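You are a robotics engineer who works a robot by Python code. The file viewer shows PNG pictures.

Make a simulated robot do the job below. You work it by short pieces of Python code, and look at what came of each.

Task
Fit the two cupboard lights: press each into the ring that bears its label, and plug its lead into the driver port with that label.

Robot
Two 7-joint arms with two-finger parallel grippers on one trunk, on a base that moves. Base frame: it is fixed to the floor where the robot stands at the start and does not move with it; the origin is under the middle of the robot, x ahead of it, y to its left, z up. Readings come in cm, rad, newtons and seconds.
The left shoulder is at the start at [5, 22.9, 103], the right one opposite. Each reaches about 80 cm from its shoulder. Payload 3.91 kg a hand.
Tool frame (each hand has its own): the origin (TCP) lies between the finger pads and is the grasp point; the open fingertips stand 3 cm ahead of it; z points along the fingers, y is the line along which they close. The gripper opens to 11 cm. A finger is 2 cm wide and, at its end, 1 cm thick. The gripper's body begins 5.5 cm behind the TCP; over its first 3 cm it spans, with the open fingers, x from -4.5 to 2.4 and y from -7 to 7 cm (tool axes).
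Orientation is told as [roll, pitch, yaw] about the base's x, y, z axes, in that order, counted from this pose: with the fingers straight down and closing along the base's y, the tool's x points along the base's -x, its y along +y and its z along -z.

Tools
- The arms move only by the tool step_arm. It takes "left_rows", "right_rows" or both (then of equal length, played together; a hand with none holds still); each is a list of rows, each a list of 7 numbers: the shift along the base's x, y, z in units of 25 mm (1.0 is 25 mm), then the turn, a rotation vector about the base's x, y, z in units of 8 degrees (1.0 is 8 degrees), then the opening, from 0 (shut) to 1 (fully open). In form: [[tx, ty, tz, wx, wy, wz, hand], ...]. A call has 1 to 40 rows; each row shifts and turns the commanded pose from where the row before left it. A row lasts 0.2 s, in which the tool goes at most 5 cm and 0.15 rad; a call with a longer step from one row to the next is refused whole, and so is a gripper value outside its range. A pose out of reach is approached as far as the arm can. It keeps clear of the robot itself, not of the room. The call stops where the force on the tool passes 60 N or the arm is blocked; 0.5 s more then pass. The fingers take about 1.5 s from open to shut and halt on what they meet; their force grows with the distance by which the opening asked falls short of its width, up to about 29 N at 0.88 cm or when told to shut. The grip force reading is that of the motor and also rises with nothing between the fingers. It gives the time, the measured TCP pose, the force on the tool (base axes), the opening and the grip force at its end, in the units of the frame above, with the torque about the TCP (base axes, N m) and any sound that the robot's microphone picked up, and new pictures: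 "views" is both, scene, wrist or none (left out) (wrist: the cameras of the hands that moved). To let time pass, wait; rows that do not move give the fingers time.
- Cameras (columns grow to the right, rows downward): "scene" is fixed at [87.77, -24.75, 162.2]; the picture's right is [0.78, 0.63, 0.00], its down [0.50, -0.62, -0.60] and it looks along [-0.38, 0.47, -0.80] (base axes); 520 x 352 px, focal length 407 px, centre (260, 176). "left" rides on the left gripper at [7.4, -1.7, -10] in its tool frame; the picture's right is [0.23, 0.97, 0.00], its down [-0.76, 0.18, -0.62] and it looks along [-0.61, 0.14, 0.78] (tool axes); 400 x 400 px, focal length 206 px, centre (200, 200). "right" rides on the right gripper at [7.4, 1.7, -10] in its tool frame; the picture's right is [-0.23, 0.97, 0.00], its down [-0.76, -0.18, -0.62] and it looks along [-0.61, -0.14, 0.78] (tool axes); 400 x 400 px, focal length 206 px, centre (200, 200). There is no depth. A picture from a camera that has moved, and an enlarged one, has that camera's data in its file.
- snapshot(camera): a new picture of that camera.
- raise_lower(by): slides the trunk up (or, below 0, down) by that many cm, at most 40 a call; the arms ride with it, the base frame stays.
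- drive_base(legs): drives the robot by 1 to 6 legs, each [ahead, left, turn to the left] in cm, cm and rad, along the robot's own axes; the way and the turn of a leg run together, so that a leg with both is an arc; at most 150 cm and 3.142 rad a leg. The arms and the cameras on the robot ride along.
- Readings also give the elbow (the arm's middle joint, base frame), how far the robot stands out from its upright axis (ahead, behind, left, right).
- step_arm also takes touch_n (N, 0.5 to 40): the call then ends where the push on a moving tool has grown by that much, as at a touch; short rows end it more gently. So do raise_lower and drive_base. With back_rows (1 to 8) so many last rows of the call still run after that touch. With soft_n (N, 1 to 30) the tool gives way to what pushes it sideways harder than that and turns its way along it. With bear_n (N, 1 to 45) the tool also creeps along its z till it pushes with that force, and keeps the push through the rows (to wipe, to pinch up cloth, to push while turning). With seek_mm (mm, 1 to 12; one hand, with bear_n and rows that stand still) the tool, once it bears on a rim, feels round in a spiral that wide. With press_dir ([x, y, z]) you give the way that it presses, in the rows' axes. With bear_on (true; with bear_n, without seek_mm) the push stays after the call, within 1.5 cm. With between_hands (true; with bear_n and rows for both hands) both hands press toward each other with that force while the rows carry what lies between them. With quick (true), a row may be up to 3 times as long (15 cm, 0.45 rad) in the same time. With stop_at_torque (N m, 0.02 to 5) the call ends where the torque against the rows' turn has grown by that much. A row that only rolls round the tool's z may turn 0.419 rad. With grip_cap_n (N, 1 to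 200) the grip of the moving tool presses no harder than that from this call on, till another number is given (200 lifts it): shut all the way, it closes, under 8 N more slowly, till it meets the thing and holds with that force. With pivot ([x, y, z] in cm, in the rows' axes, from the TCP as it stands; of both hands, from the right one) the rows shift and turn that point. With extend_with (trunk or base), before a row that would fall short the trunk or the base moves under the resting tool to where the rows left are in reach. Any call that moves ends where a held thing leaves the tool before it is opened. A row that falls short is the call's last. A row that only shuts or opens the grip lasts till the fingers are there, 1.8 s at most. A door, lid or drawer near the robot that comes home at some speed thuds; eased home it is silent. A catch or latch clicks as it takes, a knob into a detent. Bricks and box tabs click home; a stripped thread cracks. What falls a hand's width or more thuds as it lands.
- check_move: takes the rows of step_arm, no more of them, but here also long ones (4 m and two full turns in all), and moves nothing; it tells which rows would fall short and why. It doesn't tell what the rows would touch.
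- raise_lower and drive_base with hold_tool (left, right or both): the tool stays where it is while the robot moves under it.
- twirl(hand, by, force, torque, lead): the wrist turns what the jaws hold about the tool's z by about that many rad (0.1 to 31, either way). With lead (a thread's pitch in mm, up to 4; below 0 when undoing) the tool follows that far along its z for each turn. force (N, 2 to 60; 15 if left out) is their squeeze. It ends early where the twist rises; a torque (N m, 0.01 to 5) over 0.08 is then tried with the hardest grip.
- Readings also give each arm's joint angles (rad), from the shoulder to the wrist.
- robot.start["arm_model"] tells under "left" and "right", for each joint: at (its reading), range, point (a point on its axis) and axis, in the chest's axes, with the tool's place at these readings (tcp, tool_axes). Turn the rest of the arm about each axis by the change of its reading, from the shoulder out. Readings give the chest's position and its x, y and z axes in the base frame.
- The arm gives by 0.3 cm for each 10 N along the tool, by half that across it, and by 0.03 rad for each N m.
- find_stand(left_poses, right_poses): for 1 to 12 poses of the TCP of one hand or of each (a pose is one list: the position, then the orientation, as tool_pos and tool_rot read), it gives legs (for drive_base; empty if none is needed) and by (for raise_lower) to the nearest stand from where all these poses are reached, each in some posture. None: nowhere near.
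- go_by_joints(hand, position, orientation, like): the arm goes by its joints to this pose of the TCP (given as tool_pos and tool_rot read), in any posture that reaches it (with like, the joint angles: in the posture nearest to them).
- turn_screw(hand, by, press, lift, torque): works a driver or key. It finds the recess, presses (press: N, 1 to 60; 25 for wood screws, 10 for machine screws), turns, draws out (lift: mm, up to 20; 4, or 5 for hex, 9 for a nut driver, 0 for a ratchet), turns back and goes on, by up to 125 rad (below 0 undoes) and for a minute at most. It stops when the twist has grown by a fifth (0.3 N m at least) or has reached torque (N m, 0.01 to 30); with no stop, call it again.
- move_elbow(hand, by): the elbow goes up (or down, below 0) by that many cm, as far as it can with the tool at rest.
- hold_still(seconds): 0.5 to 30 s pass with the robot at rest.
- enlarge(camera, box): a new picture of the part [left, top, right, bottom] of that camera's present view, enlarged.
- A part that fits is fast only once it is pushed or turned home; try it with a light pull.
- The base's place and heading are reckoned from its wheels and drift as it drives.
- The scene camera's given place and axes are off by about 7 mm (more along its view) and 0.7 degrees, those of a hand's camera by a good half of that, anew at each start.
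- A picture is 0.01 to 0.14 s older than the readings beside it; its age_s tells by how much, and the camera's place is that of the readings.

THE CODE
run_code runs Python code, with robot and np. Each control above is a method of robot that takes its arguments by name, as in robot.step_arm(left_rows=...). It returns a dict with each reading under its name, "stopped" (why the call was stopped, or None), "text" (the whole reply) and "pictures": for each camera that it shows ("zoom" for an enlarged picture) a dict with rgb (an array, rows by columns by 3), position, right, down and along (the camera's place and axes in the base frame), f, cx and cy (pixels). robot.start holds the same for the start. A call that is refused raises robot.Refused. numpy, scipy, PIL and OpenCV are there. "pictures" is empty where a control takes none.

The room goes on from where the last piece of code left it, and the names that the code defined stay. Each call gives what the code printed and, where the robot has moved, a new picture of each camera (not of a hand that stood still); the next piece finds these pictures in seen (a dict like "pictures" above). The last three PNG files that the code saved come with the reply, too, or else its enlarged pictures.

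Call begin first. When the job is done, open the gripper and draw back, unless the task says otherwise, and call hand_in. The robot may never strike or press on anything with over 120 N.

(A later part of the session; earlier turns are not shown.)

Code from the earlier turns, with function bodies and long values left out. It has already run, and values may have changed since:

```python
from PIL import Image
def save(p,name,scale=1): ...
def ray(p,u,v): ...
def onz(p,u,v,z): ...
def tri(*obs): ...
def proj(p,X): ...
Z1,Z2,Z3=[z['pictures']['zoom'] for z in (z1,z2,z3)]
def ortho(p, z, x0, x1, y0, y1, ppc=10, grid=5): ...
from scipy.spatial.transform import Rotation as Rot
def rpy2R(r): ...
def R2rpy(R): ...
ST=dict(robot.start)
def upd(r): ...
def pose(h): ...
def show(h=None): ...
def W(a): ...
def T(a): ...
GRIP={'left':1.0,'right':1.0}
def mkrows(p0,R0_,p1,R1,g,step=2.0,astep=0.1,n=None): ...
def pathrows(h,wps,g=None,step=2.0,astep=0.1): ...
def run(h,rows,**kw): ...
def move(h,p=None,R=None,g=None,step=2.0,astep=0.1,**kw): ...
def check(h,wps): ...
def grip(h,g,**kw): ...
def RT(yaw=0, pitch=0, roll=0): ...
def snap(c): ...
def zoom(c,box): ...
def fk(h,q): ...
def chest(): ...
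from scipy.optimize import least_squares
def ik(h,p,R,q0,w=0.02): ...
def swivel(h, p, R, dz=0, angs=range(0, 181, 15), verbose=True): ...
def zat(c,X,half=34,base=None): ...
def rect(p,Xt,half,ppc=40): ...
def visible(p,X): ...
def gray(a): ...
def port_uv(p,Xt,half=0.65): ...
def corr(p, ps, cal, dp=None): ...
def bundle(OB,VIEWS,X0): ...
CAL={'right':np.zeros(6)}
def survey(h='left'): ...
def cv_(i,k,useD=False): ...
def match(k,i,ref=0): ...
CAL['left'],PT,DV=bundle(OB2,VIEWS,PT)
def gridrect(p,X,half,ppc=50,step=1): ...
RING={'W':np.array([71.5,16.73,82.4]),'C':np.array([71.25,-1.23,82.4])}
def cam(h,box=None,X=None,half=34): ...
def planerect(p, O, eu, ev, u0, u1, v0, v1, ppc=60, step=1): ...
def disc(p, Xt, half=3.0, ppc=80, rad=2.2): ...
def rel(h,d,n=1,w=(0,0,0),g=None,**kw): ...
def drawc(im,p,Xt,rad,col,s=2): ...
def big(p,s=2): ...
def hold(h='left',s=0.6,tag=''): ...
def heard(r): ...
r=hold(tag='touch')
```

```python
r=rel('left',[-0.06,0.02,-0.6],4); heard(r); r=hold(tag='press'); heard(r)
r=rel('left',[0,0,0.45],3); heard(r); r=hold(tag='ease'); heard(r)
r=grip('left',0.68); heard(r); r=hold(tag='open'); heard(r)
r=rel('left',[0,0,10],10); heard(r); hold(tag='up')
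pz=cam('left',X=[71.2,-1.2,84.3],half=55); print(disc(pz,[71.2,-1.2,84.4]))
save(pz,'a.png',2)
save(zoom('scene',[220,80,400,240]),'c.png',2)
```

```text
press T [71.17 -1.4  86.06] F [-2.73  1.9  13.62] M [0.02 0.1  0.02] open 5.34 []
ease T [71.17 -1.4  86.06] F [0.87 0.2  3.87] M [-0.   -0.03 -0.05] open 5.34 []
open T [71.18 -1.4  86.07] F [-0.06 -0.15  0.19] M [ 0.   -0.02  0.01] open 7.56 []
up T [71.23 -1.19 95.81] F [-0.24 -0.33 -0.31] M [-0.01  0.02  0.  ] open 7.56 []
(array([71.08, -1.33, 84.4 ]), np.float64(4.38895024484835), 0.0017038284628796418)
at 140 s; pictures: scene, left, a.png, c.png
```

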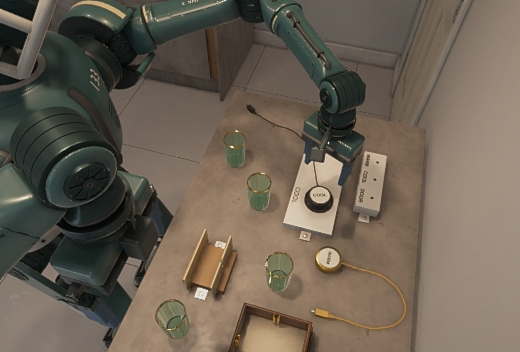

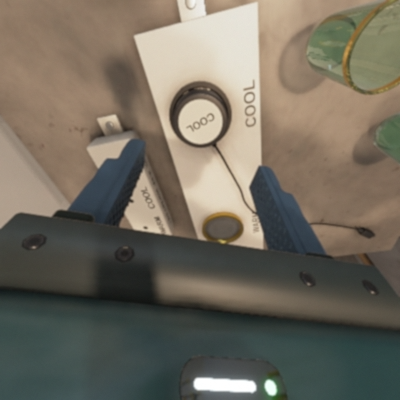

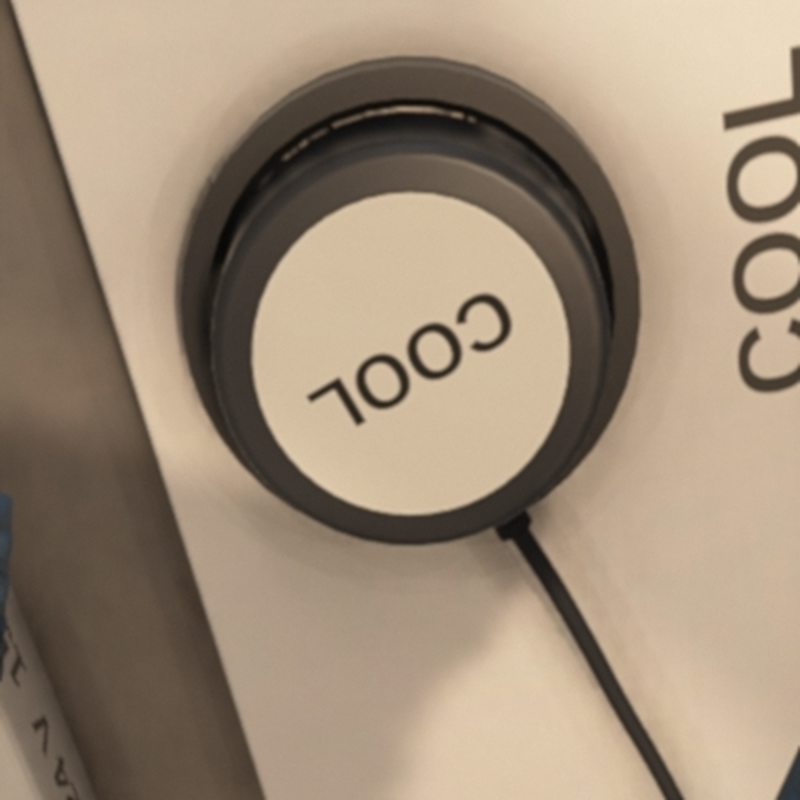

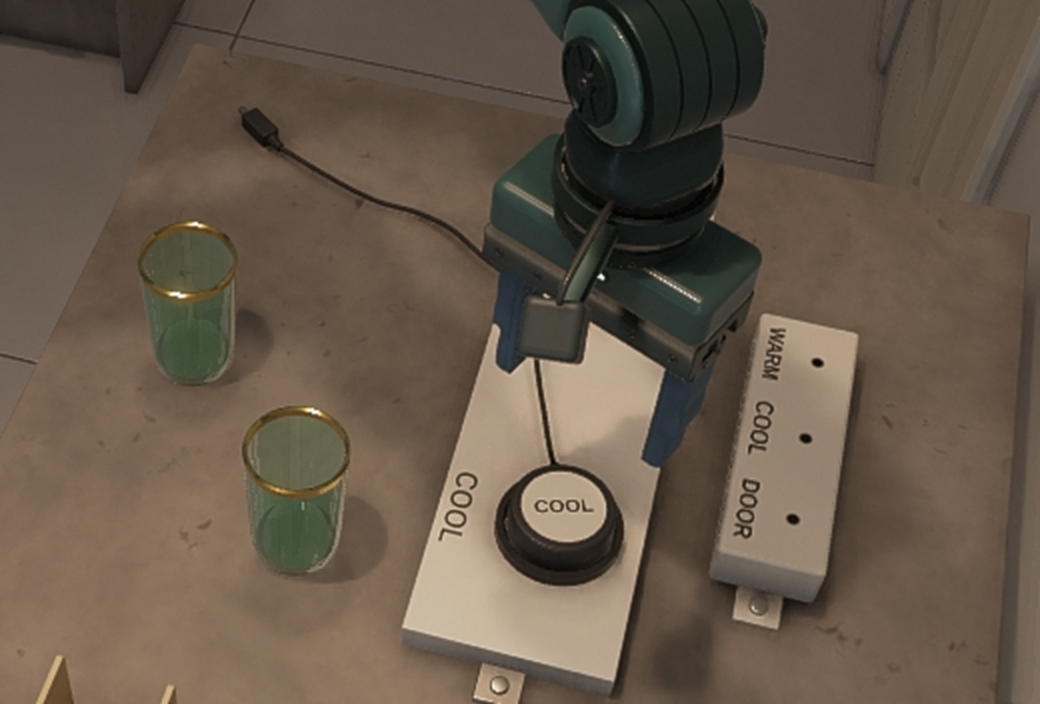

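```python
r=run('left',pathrows('left',[(W([66,8,102]),RT(20)),(W([52,22,100]),RT(-20))])); hold()
C1=cam('left'); Image.fromarray(gridrect(C1,[56,17,80.4],18,22,2)).save('a.png')
C2=cam('left',X=[46.5,26,80.6],half=36); Image.fromarray(gridrect(C2,[46.5,26,81.2],4,100,1)).save('b.png')
for yaw in (-37,-20,0,20):
    for pt in (-45,-38):
        print(yaw,pt,end=' '); swivel('left',W([46.5,26,82.5]),RT(yaw,pt),angs=range(30,106,15))
```

```text
T [51.82 21.95 99.98] F [ 0.35 -0.1  -0.03] M [0.   0.01 0.01] open 7.56 []
-37 -45 d=39.1 30(z122):F-0.11 | 45(z118):F-0.07 | 60(z114):N-0.1 | 75(z109):N-0.08
-37 -38 d=37.7 30(z123):F-0.14 | 45(z120):F-0.18 | 60(z115):N-0.01,F-0.01 | 75(z110):N-0.18
-20 -45 d=41.9 30(z121):F-0.13 | 45(z118):F-0.06,F+0.01 | 60(z113):N-0.13,N+0.06 | 75(z108):N-0.09,N+0.09
-20 -38 d=40.2 30(z123):F-0.18 | 45(z119):F-0.17,F+0.01 | 60(z115):N-0.02,N+0.02 | 75(z109):N-0.19,N+0.09
0 -45 d=44.5 30(z120):F-0.13 | 45(z117):F-0.06,F+0.06 | 60(z113):N-0.14,N+0.14 | 75(z108):N-0.12,N+0.12
0 -38 d=42.5 30(z122):F-0.23,F+0.02 | 45(z119):F-0.19,F+0.14 | 60(z114):N-0.01,N+0.01,F-0.01,F+0.01 | 75(z109):N-0.22,N+0.22 | 90(z104):F-0.02,F+0.02
20 -45 d=46.0 30(z120):F-0.15,F+0.11 | 45(z116):F-0.09,F+0.09 | 60(z113):N-0.11,N+0.11 | 75(z108):N-0.19,N+0.19 | 90(z103):F-0.01,F+0.01
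20 -38 d=43.9 30(z121):F-0.26,F+0.14 | 45(z118):F-0.23,F+0.23 | 60(z114):F-0.06,F+0.06 | 75(z109):N-0.29,N+0.29 | 90(z104):F-0.09,F+0.09
at 145 s; pictures: scene, left, a.png, b.png
```

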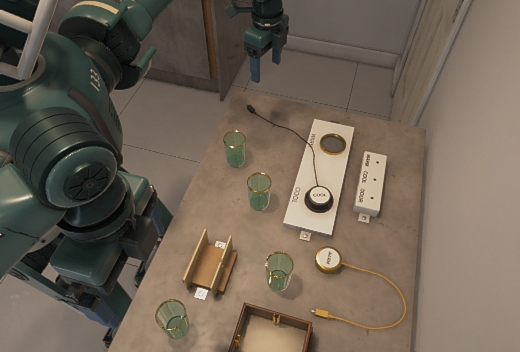

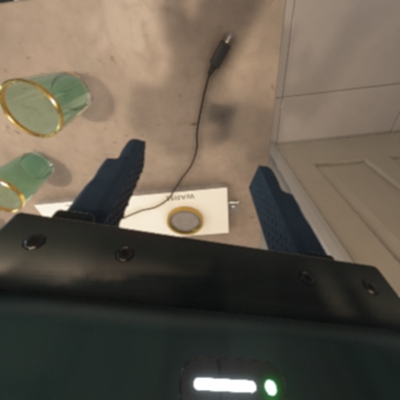

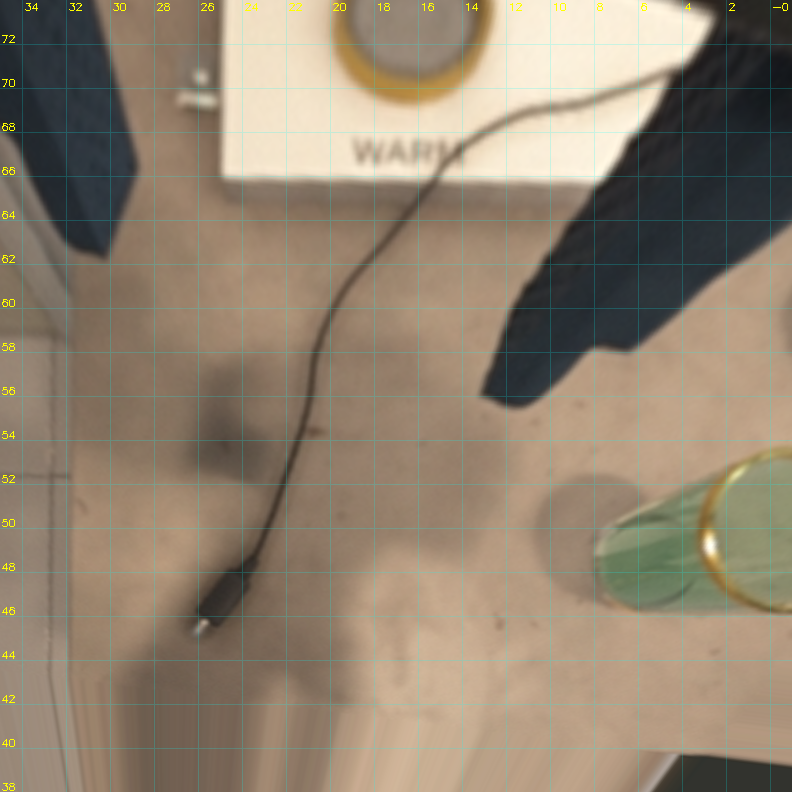

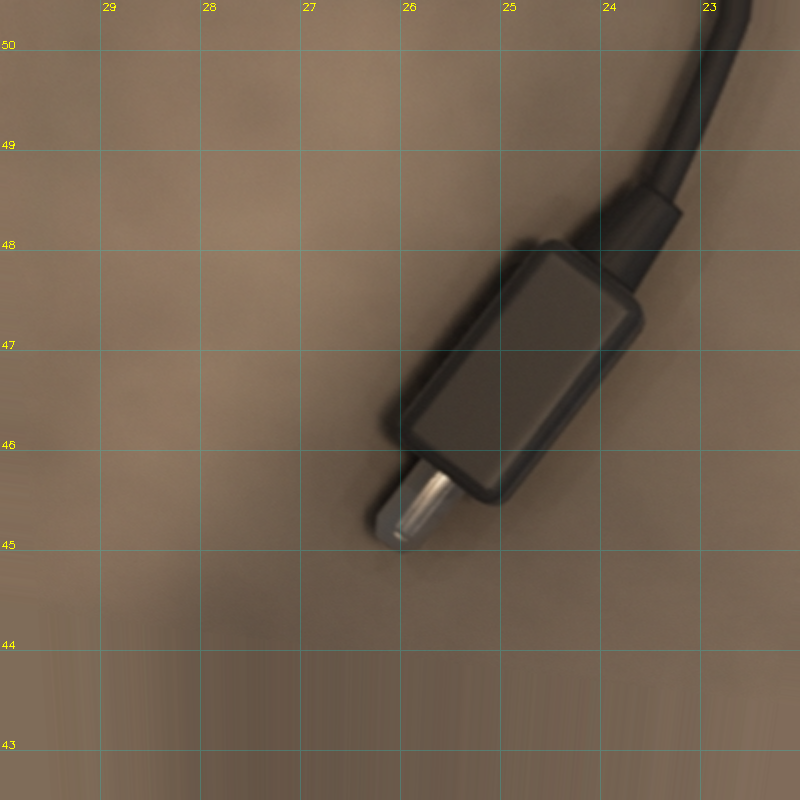

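```python
check('left',[(W([68,0,102]),RT(0)),(W([75.95,-15.05,95]),RT(0)),(W([75.95,-15.05,84]),RT(0))])
r=run('left',pathrows('left',[(W([68,0,102]),RT(0)),(W([75.95,-15.05,96]),RT(0))]))
r=move('left',W([75.95,-15.05,87.5]),RT(0),step=1.0,touch_n=6); hold(); show('left')
pz=cam('left',X=[75.95,-15.05,82.4],half=60); Xw,dia,e=disc(pz,[75.95,-15.05,82.4]); print(Xw,dia,e)
save(pz,'a.png',2)
```

```text
13 every row is in reach
 T [ 75.77 -14.98  87.42] F [ 0.01  0.23 -0.05] M [-0.03 -0.01  0.01] open 7.56 []
left pos [75.76 15.02 87.42] rot [ 0.  -0.1 22.5] F [0.3, 0.2, 0.3] M [-0.02, -0.02, 0.01] open 7.56 gf 0.1 elb [47.6, 25.09, 110.88] q [ 1.56  0.01 -1.77  0.82  1.7  -1.42  0.8 ]
stopped: None t 154.3
[ 75.94 -15.05  82.4 ] 4.382426087337565 0.0013983342549916955
at 154 s; pictures: scene, left, a.png
```

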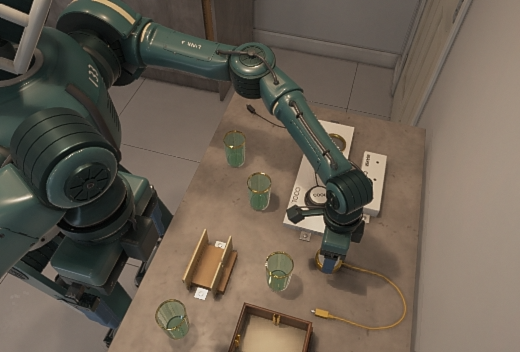

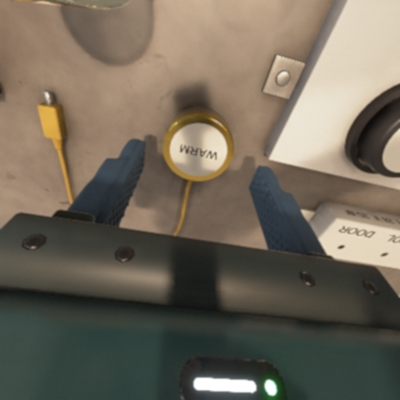

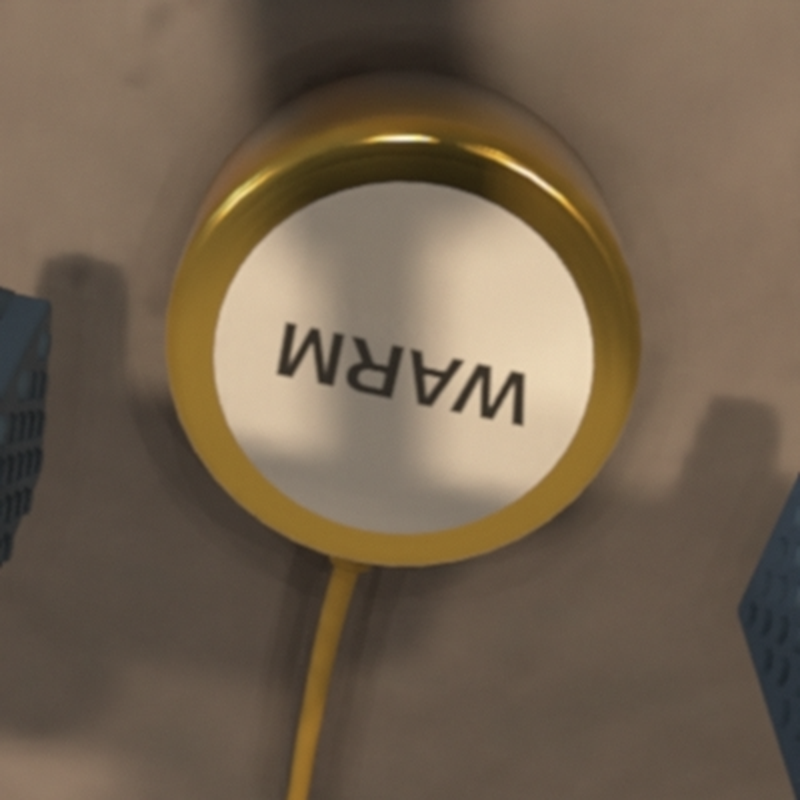

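```python
t,R=pose('left')
r=move('left',W([Xw[0],Xw[1],84.1]),RT(0),g=0.63,step=0.6,touch_n=4); hold()
if not r['stopped']:
    r=grip('left',0.0); hold(); t,R=pose('left')
    pz=cam('left',box=[135,85,265,215]); Xc,dia,e=disc(pz,[Xw[0],Xw[1],82.4]); OFFW=R.T@(W(Xc)-t); print(Xc,dia,e,OFFW)
    r=rel('left',[0,0,3],5); hold()
    r=upd(robot.raise_lower(by=16,touch_n=4)); print(r['stopped']); hold(); show('left')
    save(zoom('scene',[240,150,460,340]),'c.png',2)
```

```text
T [ 76.04 -15.09  84.23] F [ 0.29 -0.25 -0.08] M [-0.    0.02 -0.02] open 6.92 []
 T [ 76.04 -15.11  84.25] F [ 0.24 -0.12  0.17] M [ 0.02  0.03 -0.01] open 5.34 []
[ 76.07 -14.99  82.4 ] 4.81123076669912 0.03885862140926229 [-0.02  0.11  1.85]
 T [ 76.12 -14.96  87.35] F [ 0.33 -0.12 -0.4 ] M [-0.01  0.02  0.01] open 5.34 []
None
 T [ 76.13 -15.08 103.17] F [-0.09 -0.16 -0.36] M [-0.01  0.02 -0.01] open 5.34 []
left pos [ 76.13  15.07 103.17] rot [ 0.1 -0.2 22.1] F [0.1, -0.6, 0.2] M [-0.02, 0.01, -0.01] open 5.34 gf 28.8 elb [47.93, 24.55, 126.66] q [ 1.56 -0.01 -1.78  0.79  1.71 -1.41  0.78]
stopped: None t 171.4
at 171 s; pictures: scene, right, left, c.png
```

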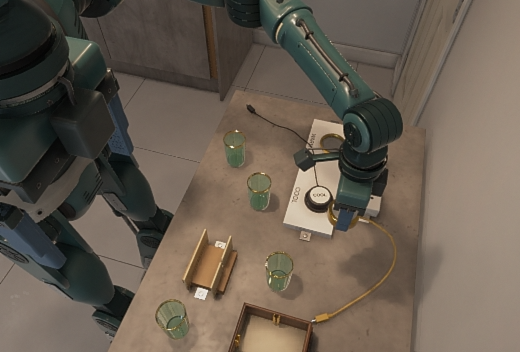

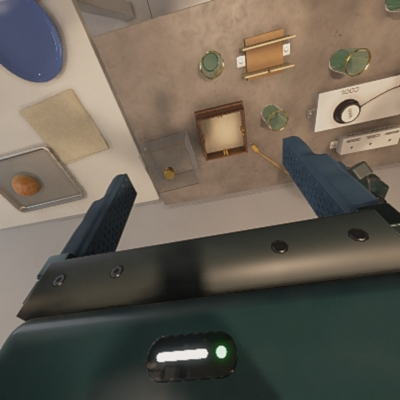

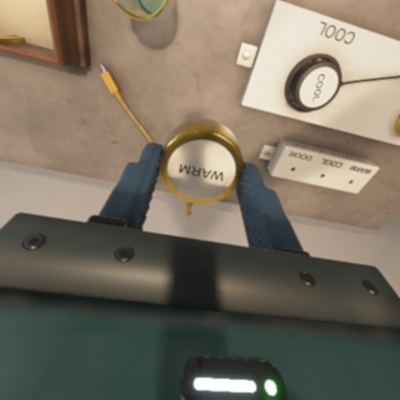

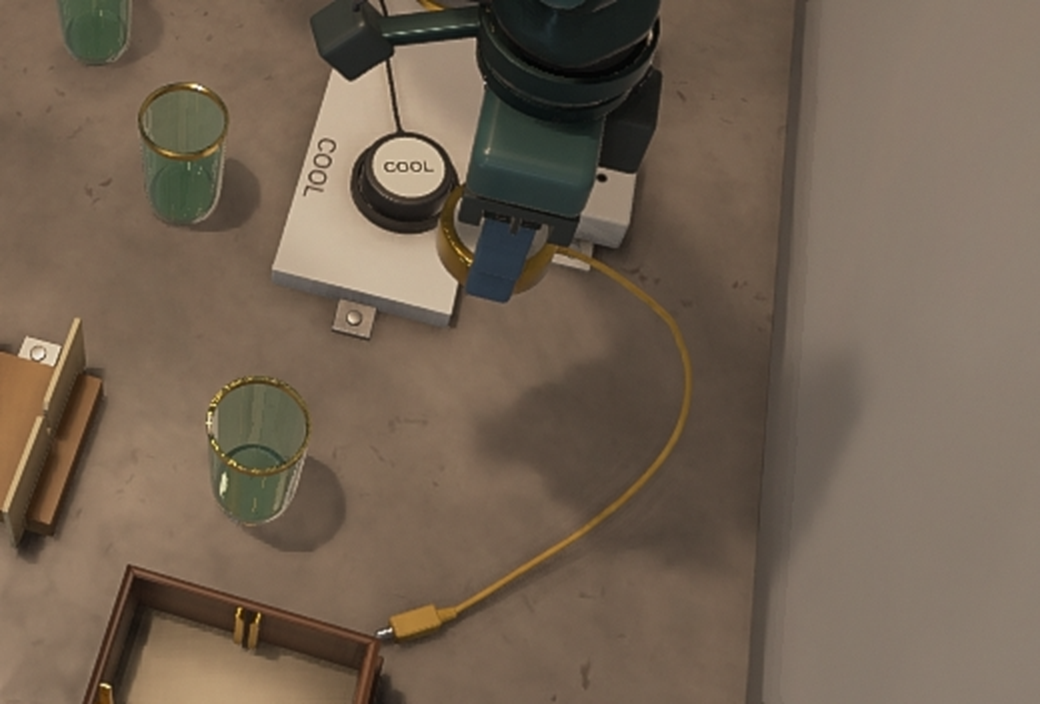

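```python
check('left',[(W([74,-13,116]),RT(0)),(W([72,-12,126]),RT(0)),(W([72,8,126]),RT(0)),(W([52,25,126]),RT(0))])
r=move('left',W([74,-13,115]),RT(0),step=0.6); hold()
save(zoom('scene',[240,120,460,340]),'a.png',2)
```

```text
16 every row is in reach
 T [ 73.98 -13.02 114.9 ] F [-0.07 -0.02 -0.84] M [0.   0.   0.01] open 5.34 []
at 177 s; pictures: scene, left, a.png
```

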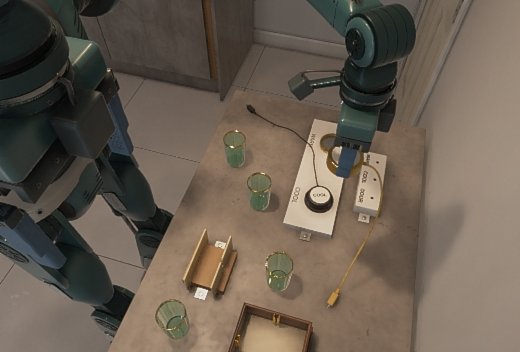

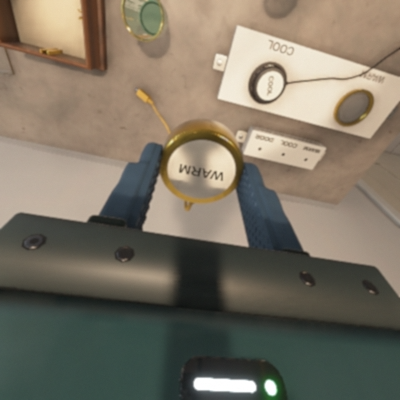

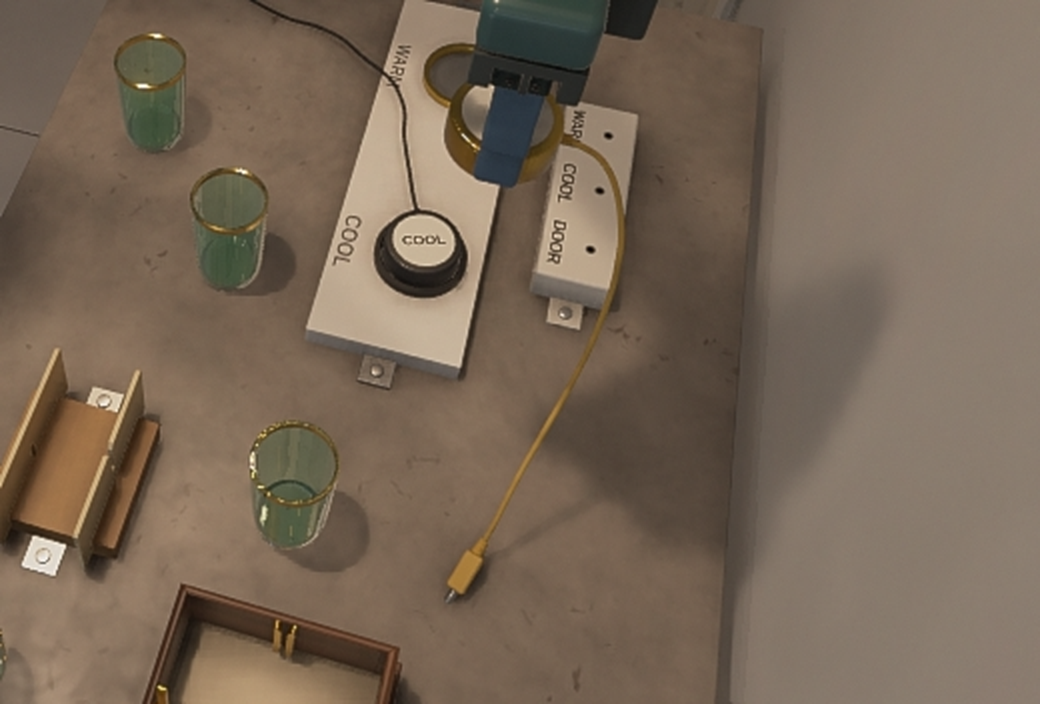

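```python
r=move('left',W([73,-14,122]),RT(0),step=0.3)
r=move('left',W([72,-13,128]),RT(0),step=0.5); hold(s=2.0); show('left')
sa=zoom('scene',[260,80,460,320]); save(sa,'a.png',2)
sb=cam('right',box=[200,60,400,260]); save(sb,'b.png',2)
```

```text
T [ 71.91 -13.18 128.1 ] F [ 0.01 -0.01 -0.5 ] M [0.01 0.03 0.  ] open 5.34 []
left pos [ 71.51  15.22 128.1 ] rot [-0.4 -0.4 22.3] F [-0.3, 0.5, -0.3] M [0.0, 0.03, 0.0] open 5.34 gf 29.1 elb [44.5, 26.57, 139.38] q [ 1.95  0.1  -1.59  0.94  1.87 -1.8   0.86]
stopped: None t 186.9
at 187 s; pictures: scene, left, a.png, b.png
```

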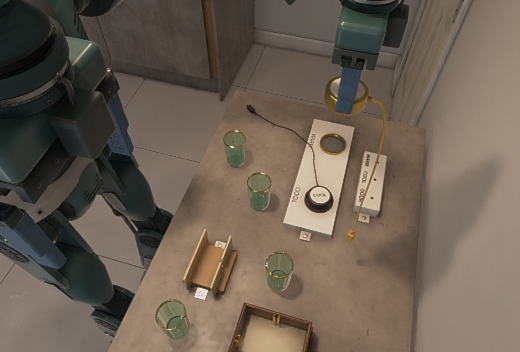

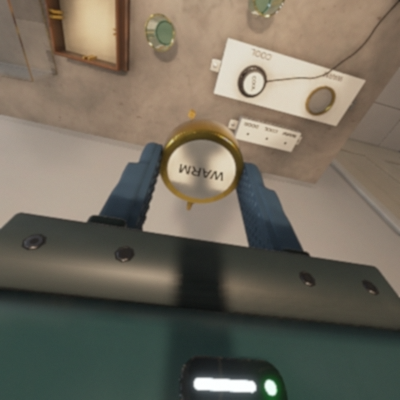

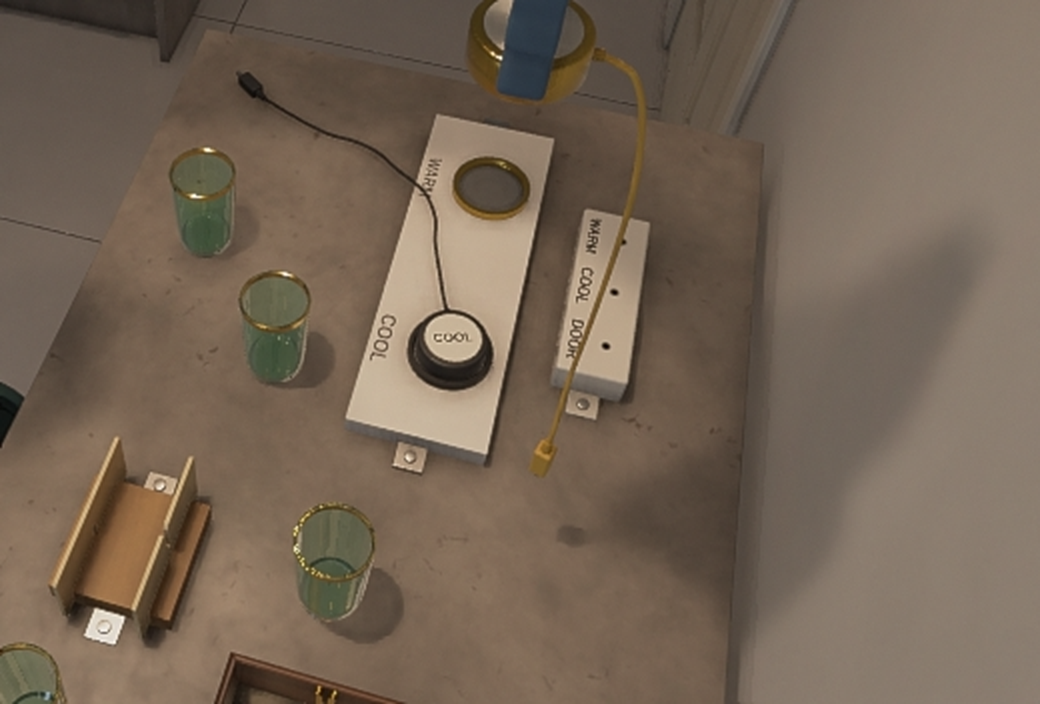

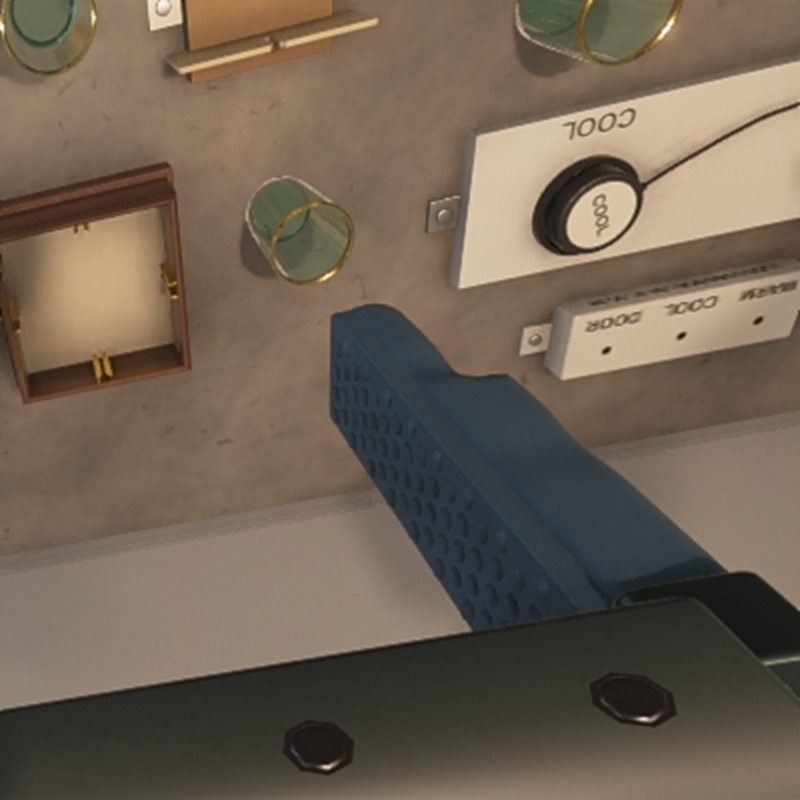

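```python
pairs=[(Z1,(366.5,144.5),PT['pW']),(Z1,(360,187.5),PT['pC']),(Z1,(352.5,233.5),PT['pD']),(Z3,(165,85),np.array([75.95,-15.05,82.4])),(Z2,(169,157),np.array([46.6,14.85,82.4])),(Z1,(219.5,236.5),np.array([71.2,-1.25,82.4])),(Z1,(255,95.5),RING['W'])]
def scorr(p,x):
    q=dict(p); q['position']=np.array(p['position'])+x[:3]; dR=Rot.from_rotvec(x[3:]).as_matrix()
    for a in('right','down','along'): q[a]=dR@np.array(p[a])
    return q
s=least_squares(lambda x:np.r_[np.concatenate([(proj(scorr(p,x),W(X))-uv)/p['f']/0.001 for p,uv,X in pairs]),x[:3]/1.0,x[3:]/0.015],np.zeros(6))
SC=s.x; print(SC,s.fun)
def cam(h,box=None,X=None,half=34):
    p=snap(h)
    if X is not None: p=zat(h,W(X),half,p)
    elif box is not None: p=zoom(h,box)
    return scorr(p,SC) if h=='scene' else corr(p,pose(h),CAL[h])
x,e=tri((cam('scene'),351,235),(cam('left'),192,114)); print(T(x),e,T(x)-T(pose('left')[0]))
```

```text
[-0.33  1.3  -0.42 -0.   -0.01 -0.01] [ 0.15 -0.57 -0.11 -0.26  0.16  0.04 -0.24 -1.21 -0.54 -0.52  0.19  1.14
  0.46  1.48 -0.33  1.3  -0.42 -0.33 -0.42 -0.73]
[ 78.79 -13.83  91.5 ] [0.02, 0.02] [  6.87  -0.65 -36.6 ]
at 187 s; pictures: none, as the robot has not moved
```

```python
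print(ST['chest position'])
for x in (50,54,58):
    for dz in (-22,-16,-10):
        print(x,dz,end=' '); swivel('left',W([x,27,82.5]),RT(0,-42),dz=dz,angs=range(45,91,15))
check('left',[(W([68,10,128]),RT(0)),(W([47,24,126]),RT(20)),(W([47,24,118]),RT(20)),(W([60,24,104]),RT(25)),(W([72,21,94]),RT(30)),(W([71.5,16.7,86]),RT(30))])
```

```text
[22.51, -8.37, 127.89]
50 -22 d=46.0 45(z115):F-0.18,F+0.05 | 60(z111):N-0.07,N+0.07,F-0.02,F+0.02 | 75(z106):N-0.07,N+0.07
50 -16 d=47.5 60(z113):N-0.24,N+0.14 | 75(z109):N-0.15,N+0.15
50 -10 d=49.8 45(z118):N-0.04,N+0.04 | 60(z115):N-0.4,N+0.11 | 75(z111):N-0.23,N+0.14 | 90(z107):F-0.06,F+0.06
54 -22 d=49.5 45(z114):F-0.04,F+0.0 | 60(z110):N-0.2,N+0.09 | 75(z106):N-0.04,N+0.04
54 -16 d=51.0 60(z112):N-0.28,N+0.07 | 75(z108):N-0.13,N+0.12
54 -10 d=53.1 45(z117):N-0.11 | 60(z114):N-0.35,N+0.03 | 75(z111):N-0.2,N+0.07 | 90(z107):N-0.06,N+0.06
58 -22 d=53.1 60(z109):N-0.15,N+0.01 | 75(z105):N-0.01,N+0.01
58 -16 d=54.5 45(z114):N-0.08 | 60(z111):N-0.22 | 75(z108):N-0.09,N+0.03
58 -10 d=56.4 45(z115):N-0.19 | 60(z112):N-0.28 | 75(z110):N-0.17 | 90(z107):N-0.05
23 left hand would fall short: row 11 (row 11: joint 1, 6 at its end (1 is at the shoulder); short by 1.0 cm and 0.017 rad; another posture of the arm reaches the last pose; with extend_with the robot looks for a place from which the rows are in reach)
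at 187 s; pictures: scene
```

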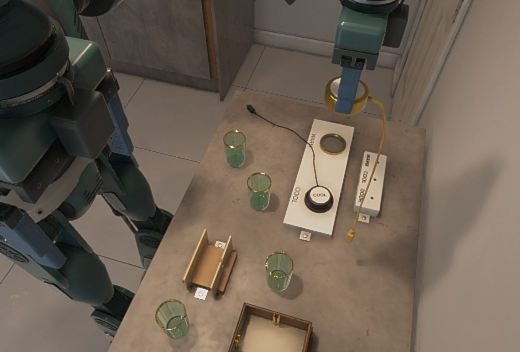

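```python
wps=[(W([68,10,127]),RT(5)),(W([58,24,124]),RT(15)),(W([47.5,25,122]),RT(20))]
check('left',wps)
def smooth_run(h,wps,vmax=1.0,ramp=5,**kw):
    # constant-speed path with eased ends, in calls of at most 40 rows
    p,R=pose(h); P=[p]+[np.array(w[0]) for w in wps]; Rs=[R]+[w[1] for w in wps]
    L=[max(np.linalg.norm(P[i+1]-P[i]),np.linalg.norm(Rot.from_matrix(Rs[i+1]@Rs[i].T).as_rotvec())*vmax/0.09,1e-6) for i in range(len(wps))]
    S_=np.r_[0,np.cumsum(L)]; n=int(np.ceil(S_[-1]/vmax))+ramp
    v=np.minimum(1,np.minimum(np.arange(1,n+1),np.arange(n,0,-1))/(ramp+1)); s=np.cumsum(v)/v.sum()*S_[-1]
    rows=[]
    for a in s:
        i=min(np.searchsorted(S_,a-1e-9)-1,len(L)-1); i=max(i,0); f=(a-S_[i])/L[i]
        p1=P[i]+f*(P[i+1]-P[i]); R1=Rot.from_rotvec(f*Rot.from_matrix(Rs[i+1]@Rs[i].T).as_rotvec()).as_matrix()@Rs[i]
        rows+=mkrows(p,R,p1,R1,GRIP[h],n=1); p,R=p1,R1
    return run(h,rows,**kw)
r=smooth_run('left',wps[:1],vmax=0.9); r=smooth_run('left',wps[1:],vmax=0.9); hold(s=2.5); show('left')
sa=cam('scene',box=[200,20,400,200]); save(sa,'a.png',2)
sb=cam('left'); save(sb,'b.png',2)
```

```text
12 every row is in reach
 T [ 47.73  25.28 121.97] F [ 0.13 -0.08 -0.53] M [-0.01 -0.01 -0.02] open 5.34 []
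left pos [ 34.5   41.56 121.97] rot [-0.2  0.1 42.6] F [-0.2, 0.0, -0.2] M [-0.01, -0.01, -0.02] open 5.34 gf 28.5 elb [7.28, 44.03, 128.0] q [ 2.04  1.6  -1.55  2.09  1.82 -2.    0.89]
stopped: None t 203.9
at 204 s; pictures: scene, left, a.png, b.png
```

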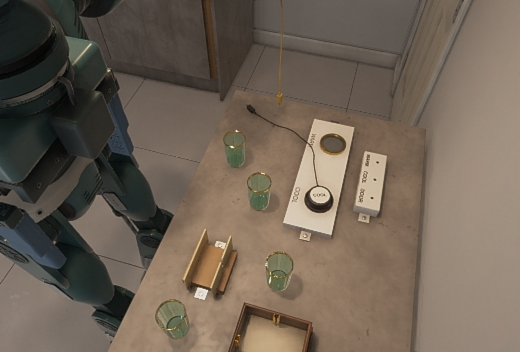

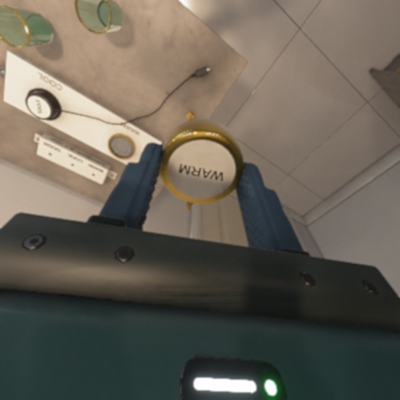

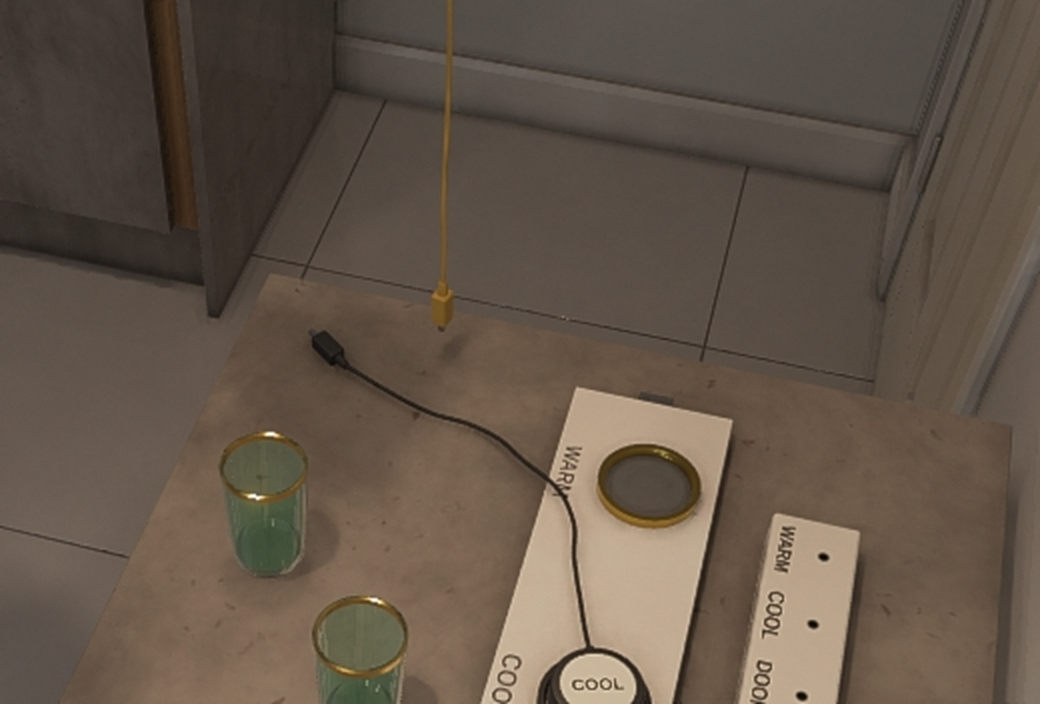

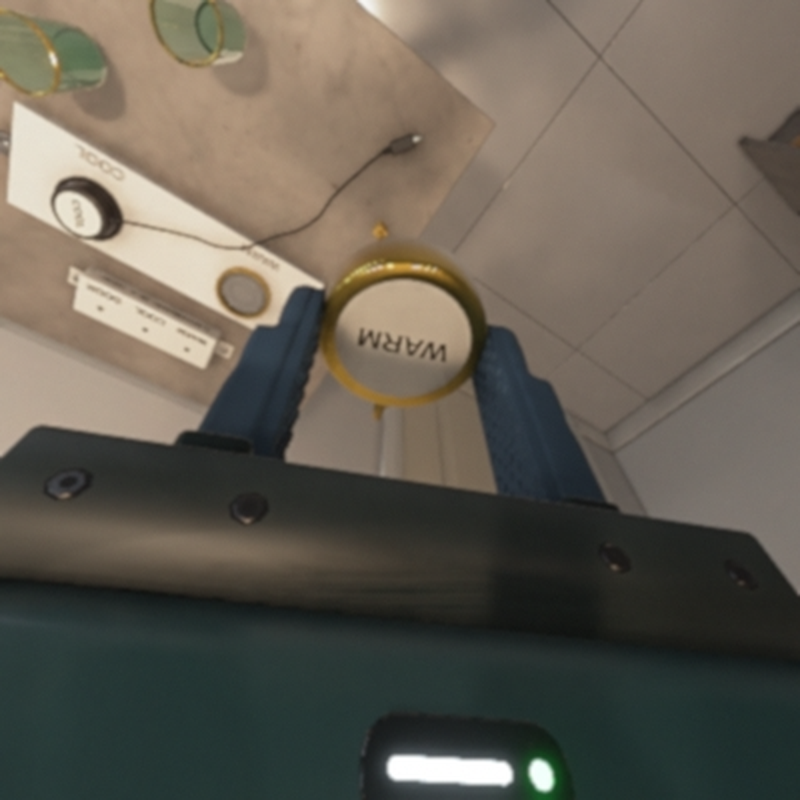

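```python
x,e=tri((sa,442/2,310/2),(sb,380/2,232/2)); print(T(x),e)
t=T(pose('left')[0]); d=np.array([53.0,26.5])-T(x)[:2]; d=np.clip(d,-2.5,2.5); print(d)
x0,y0=t[:2]+d
r=smooth_run('left',[(W([x0,y0,120]),RT(20)),(W([x0,y0,118.5]),RT(20))],vmax=0.4,ramp=3)
r=smooth_run('left',[(W([x0+5,y0,116]),RT(18)),(W([x0+10,y0-0.3,111]),RT(15))],vmax=0.6,ramp=3); hold()
sa=cam('scene',box=[220,50,400,200]); save(sa,'a.png',2)
```

```text
[54.73 26.99 84.36] [0.02, 0.02]
[-1.73 -0.49]
 T [ 56.14  24.53 110.9 ] F [-0.15  0.46 -0.31] M [-0.03  0.01  0.01] open 5.34 []
at 213 s; pictures: scene, left, a.png
```

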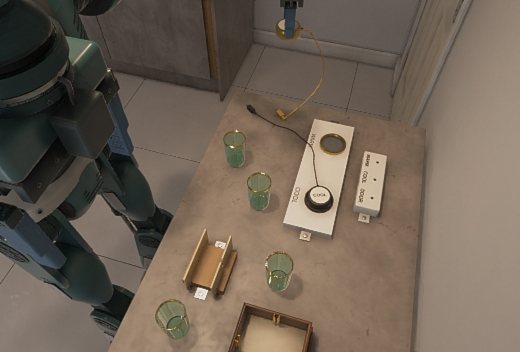

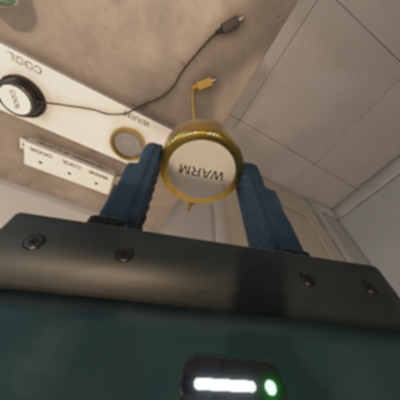

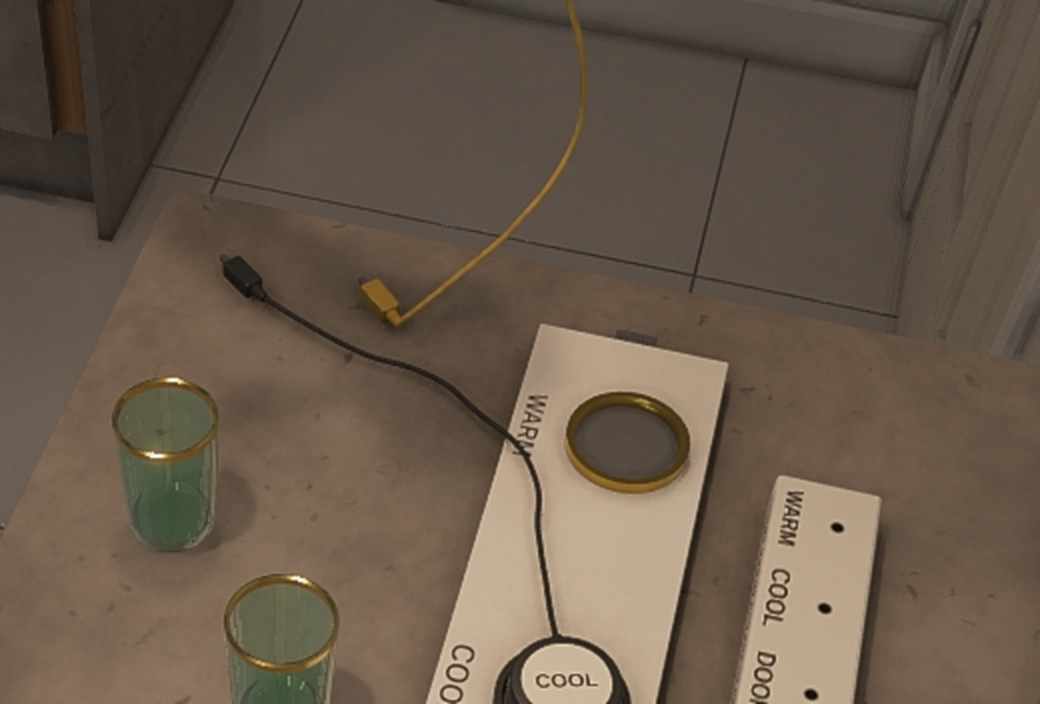

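```python
r=smooth_run('left',[(W([65,22,103]),RT(20)),(W([71,18,96]),RT(28))],vmax=0.7,ramp=3); hold()
save(cam('scene',box=[220,50,420,220]),'a.png',2)
r=smooth_run('left',[(W([71.5,16.7,90]),RT(30))],vmax=0.5,ramp=3); hold(); show('left')
save(cam('scene',box=[220,50,420,220]),'b.png',2)
t,R=pose('left'); pz=cam('left',box=[135,65,265,215])
Xc,dia,e=disc(pz,T(t+R@np.array([0,0,1.85]))); print('puck',Xc,dia,e,R.T@(W(Xc)-t))
Image.fromarray(gridrect(pz,RING['W'],4.2,80)).save('c.png')
```

```text
T [70.9  18.05 96.03] F [ 0.22  0.15 -0.45] M [0.03 0.03 0.  ] open 5.34 []
 T [71.5  16.61 89.91] F [-0.17 -0.16 -0.07] M [ 0.01  0.01 -0.01] open 5.34 []
left pos [59.78 42.6  89.91] rot [-0.1 -0.4 52.8] F [-0.8, 0.5, 0.2] M [0.01, 0.01, -0.01] open 5.34 gf 29.2 elb [32.84, 41.73, 122.54] q [ 1.37  0.73 -1.88  1.16  1.61 -1.1   0.96]
stopped: None t 225.2
puck [71.35 16.55 88.06] 4.341407808634896 0.0015088228130469617 [0.17 0.03 1.85]
at 225 s; pictures: scene, left, a.png, b.png, c.png
```

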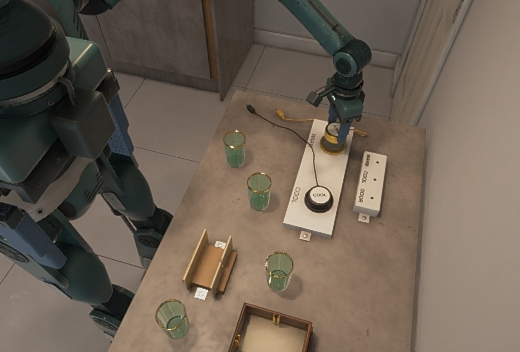

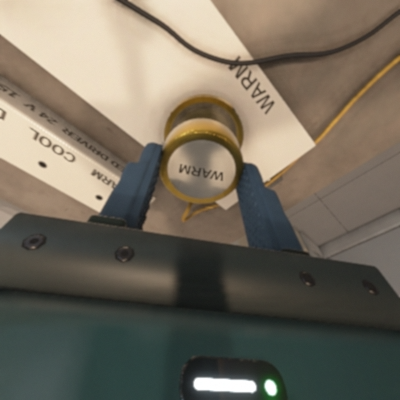

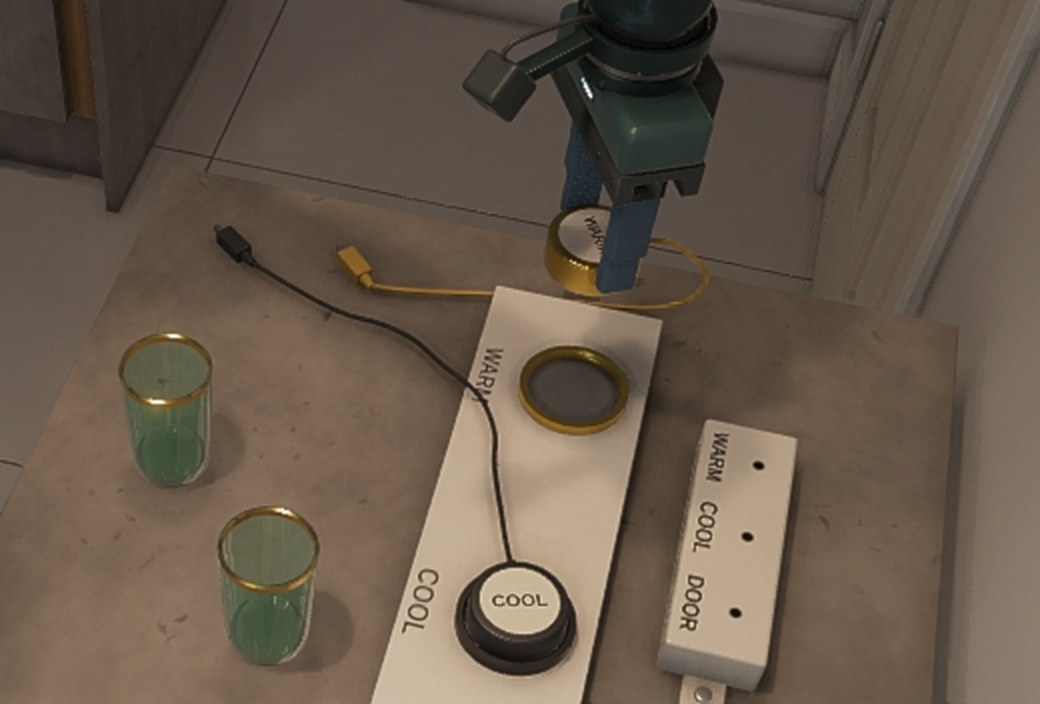

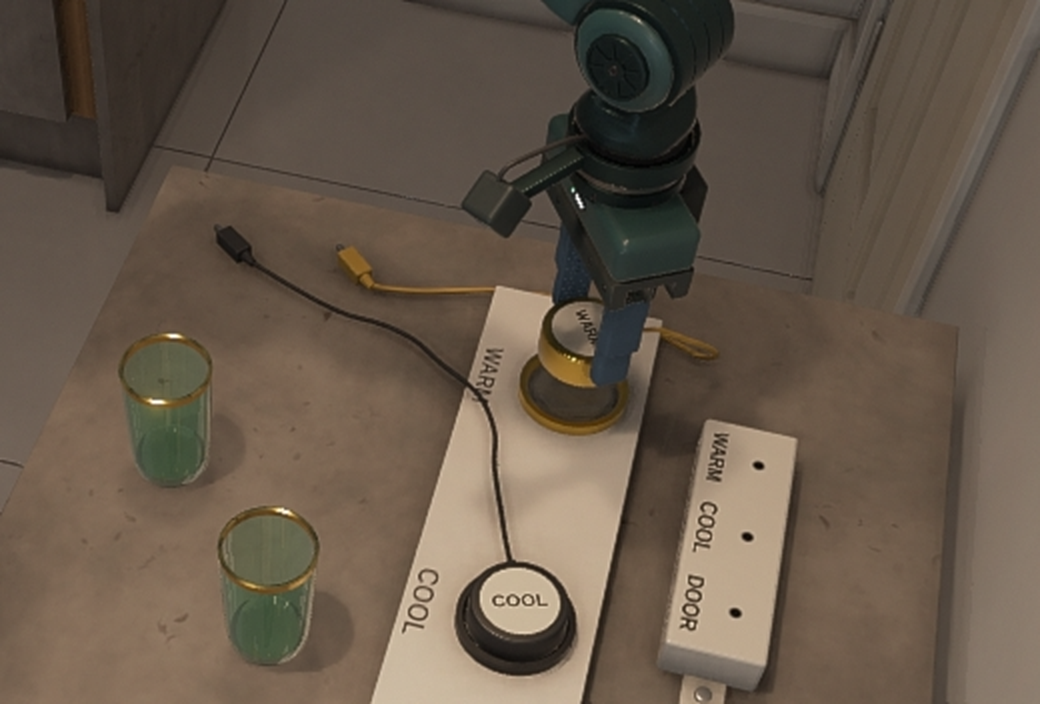

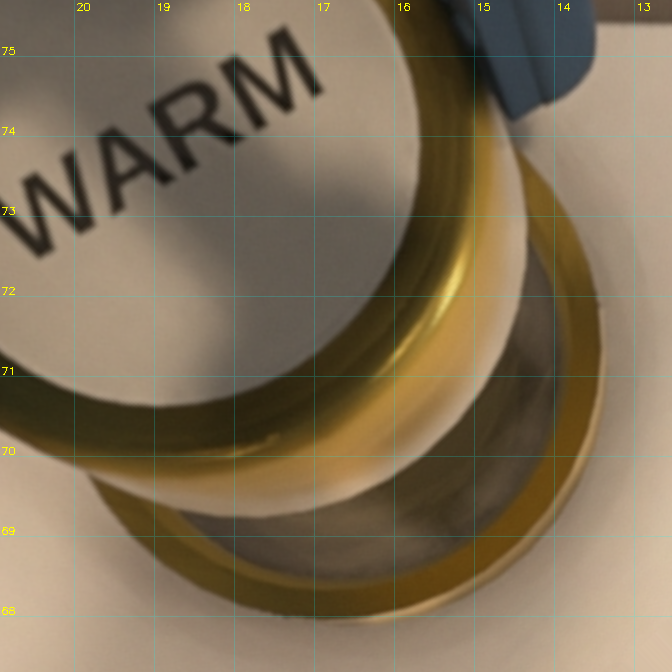

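```python
r=rel('left',[0.1,0.27,-2.9],8); hold()
t,R=pose('left'); pz=cam('left',box=[135,80,265,210])
Xc,dia,e=disc(pz,T(t+R@np.array([0,0,1.85]))); print('puck',Xc,dia,e,R.T@(W(Xc)-t))
Image.fromarray(gridrect(pz,RING['W'],4.2,80)).save('c.png')
im=big(pz); drawc(im,pz,[Xc[0],Xc[1],82.4],3.45,(255,0,0)); Image.fromarray(im).save('a.png')
```

```text
T [71.5  16.78 87.2 ] F [ 0.03 -0.1  -0.72] M [-0.01 -0.03 -0.01] open 5.34 []
puck [71.27 16.62 85.35] 4.283982397521866 0.0020646488560572608 [ 0.29 -0.02  1.85]
at 228 s; pictures: scene, left, c.png, a.png
```

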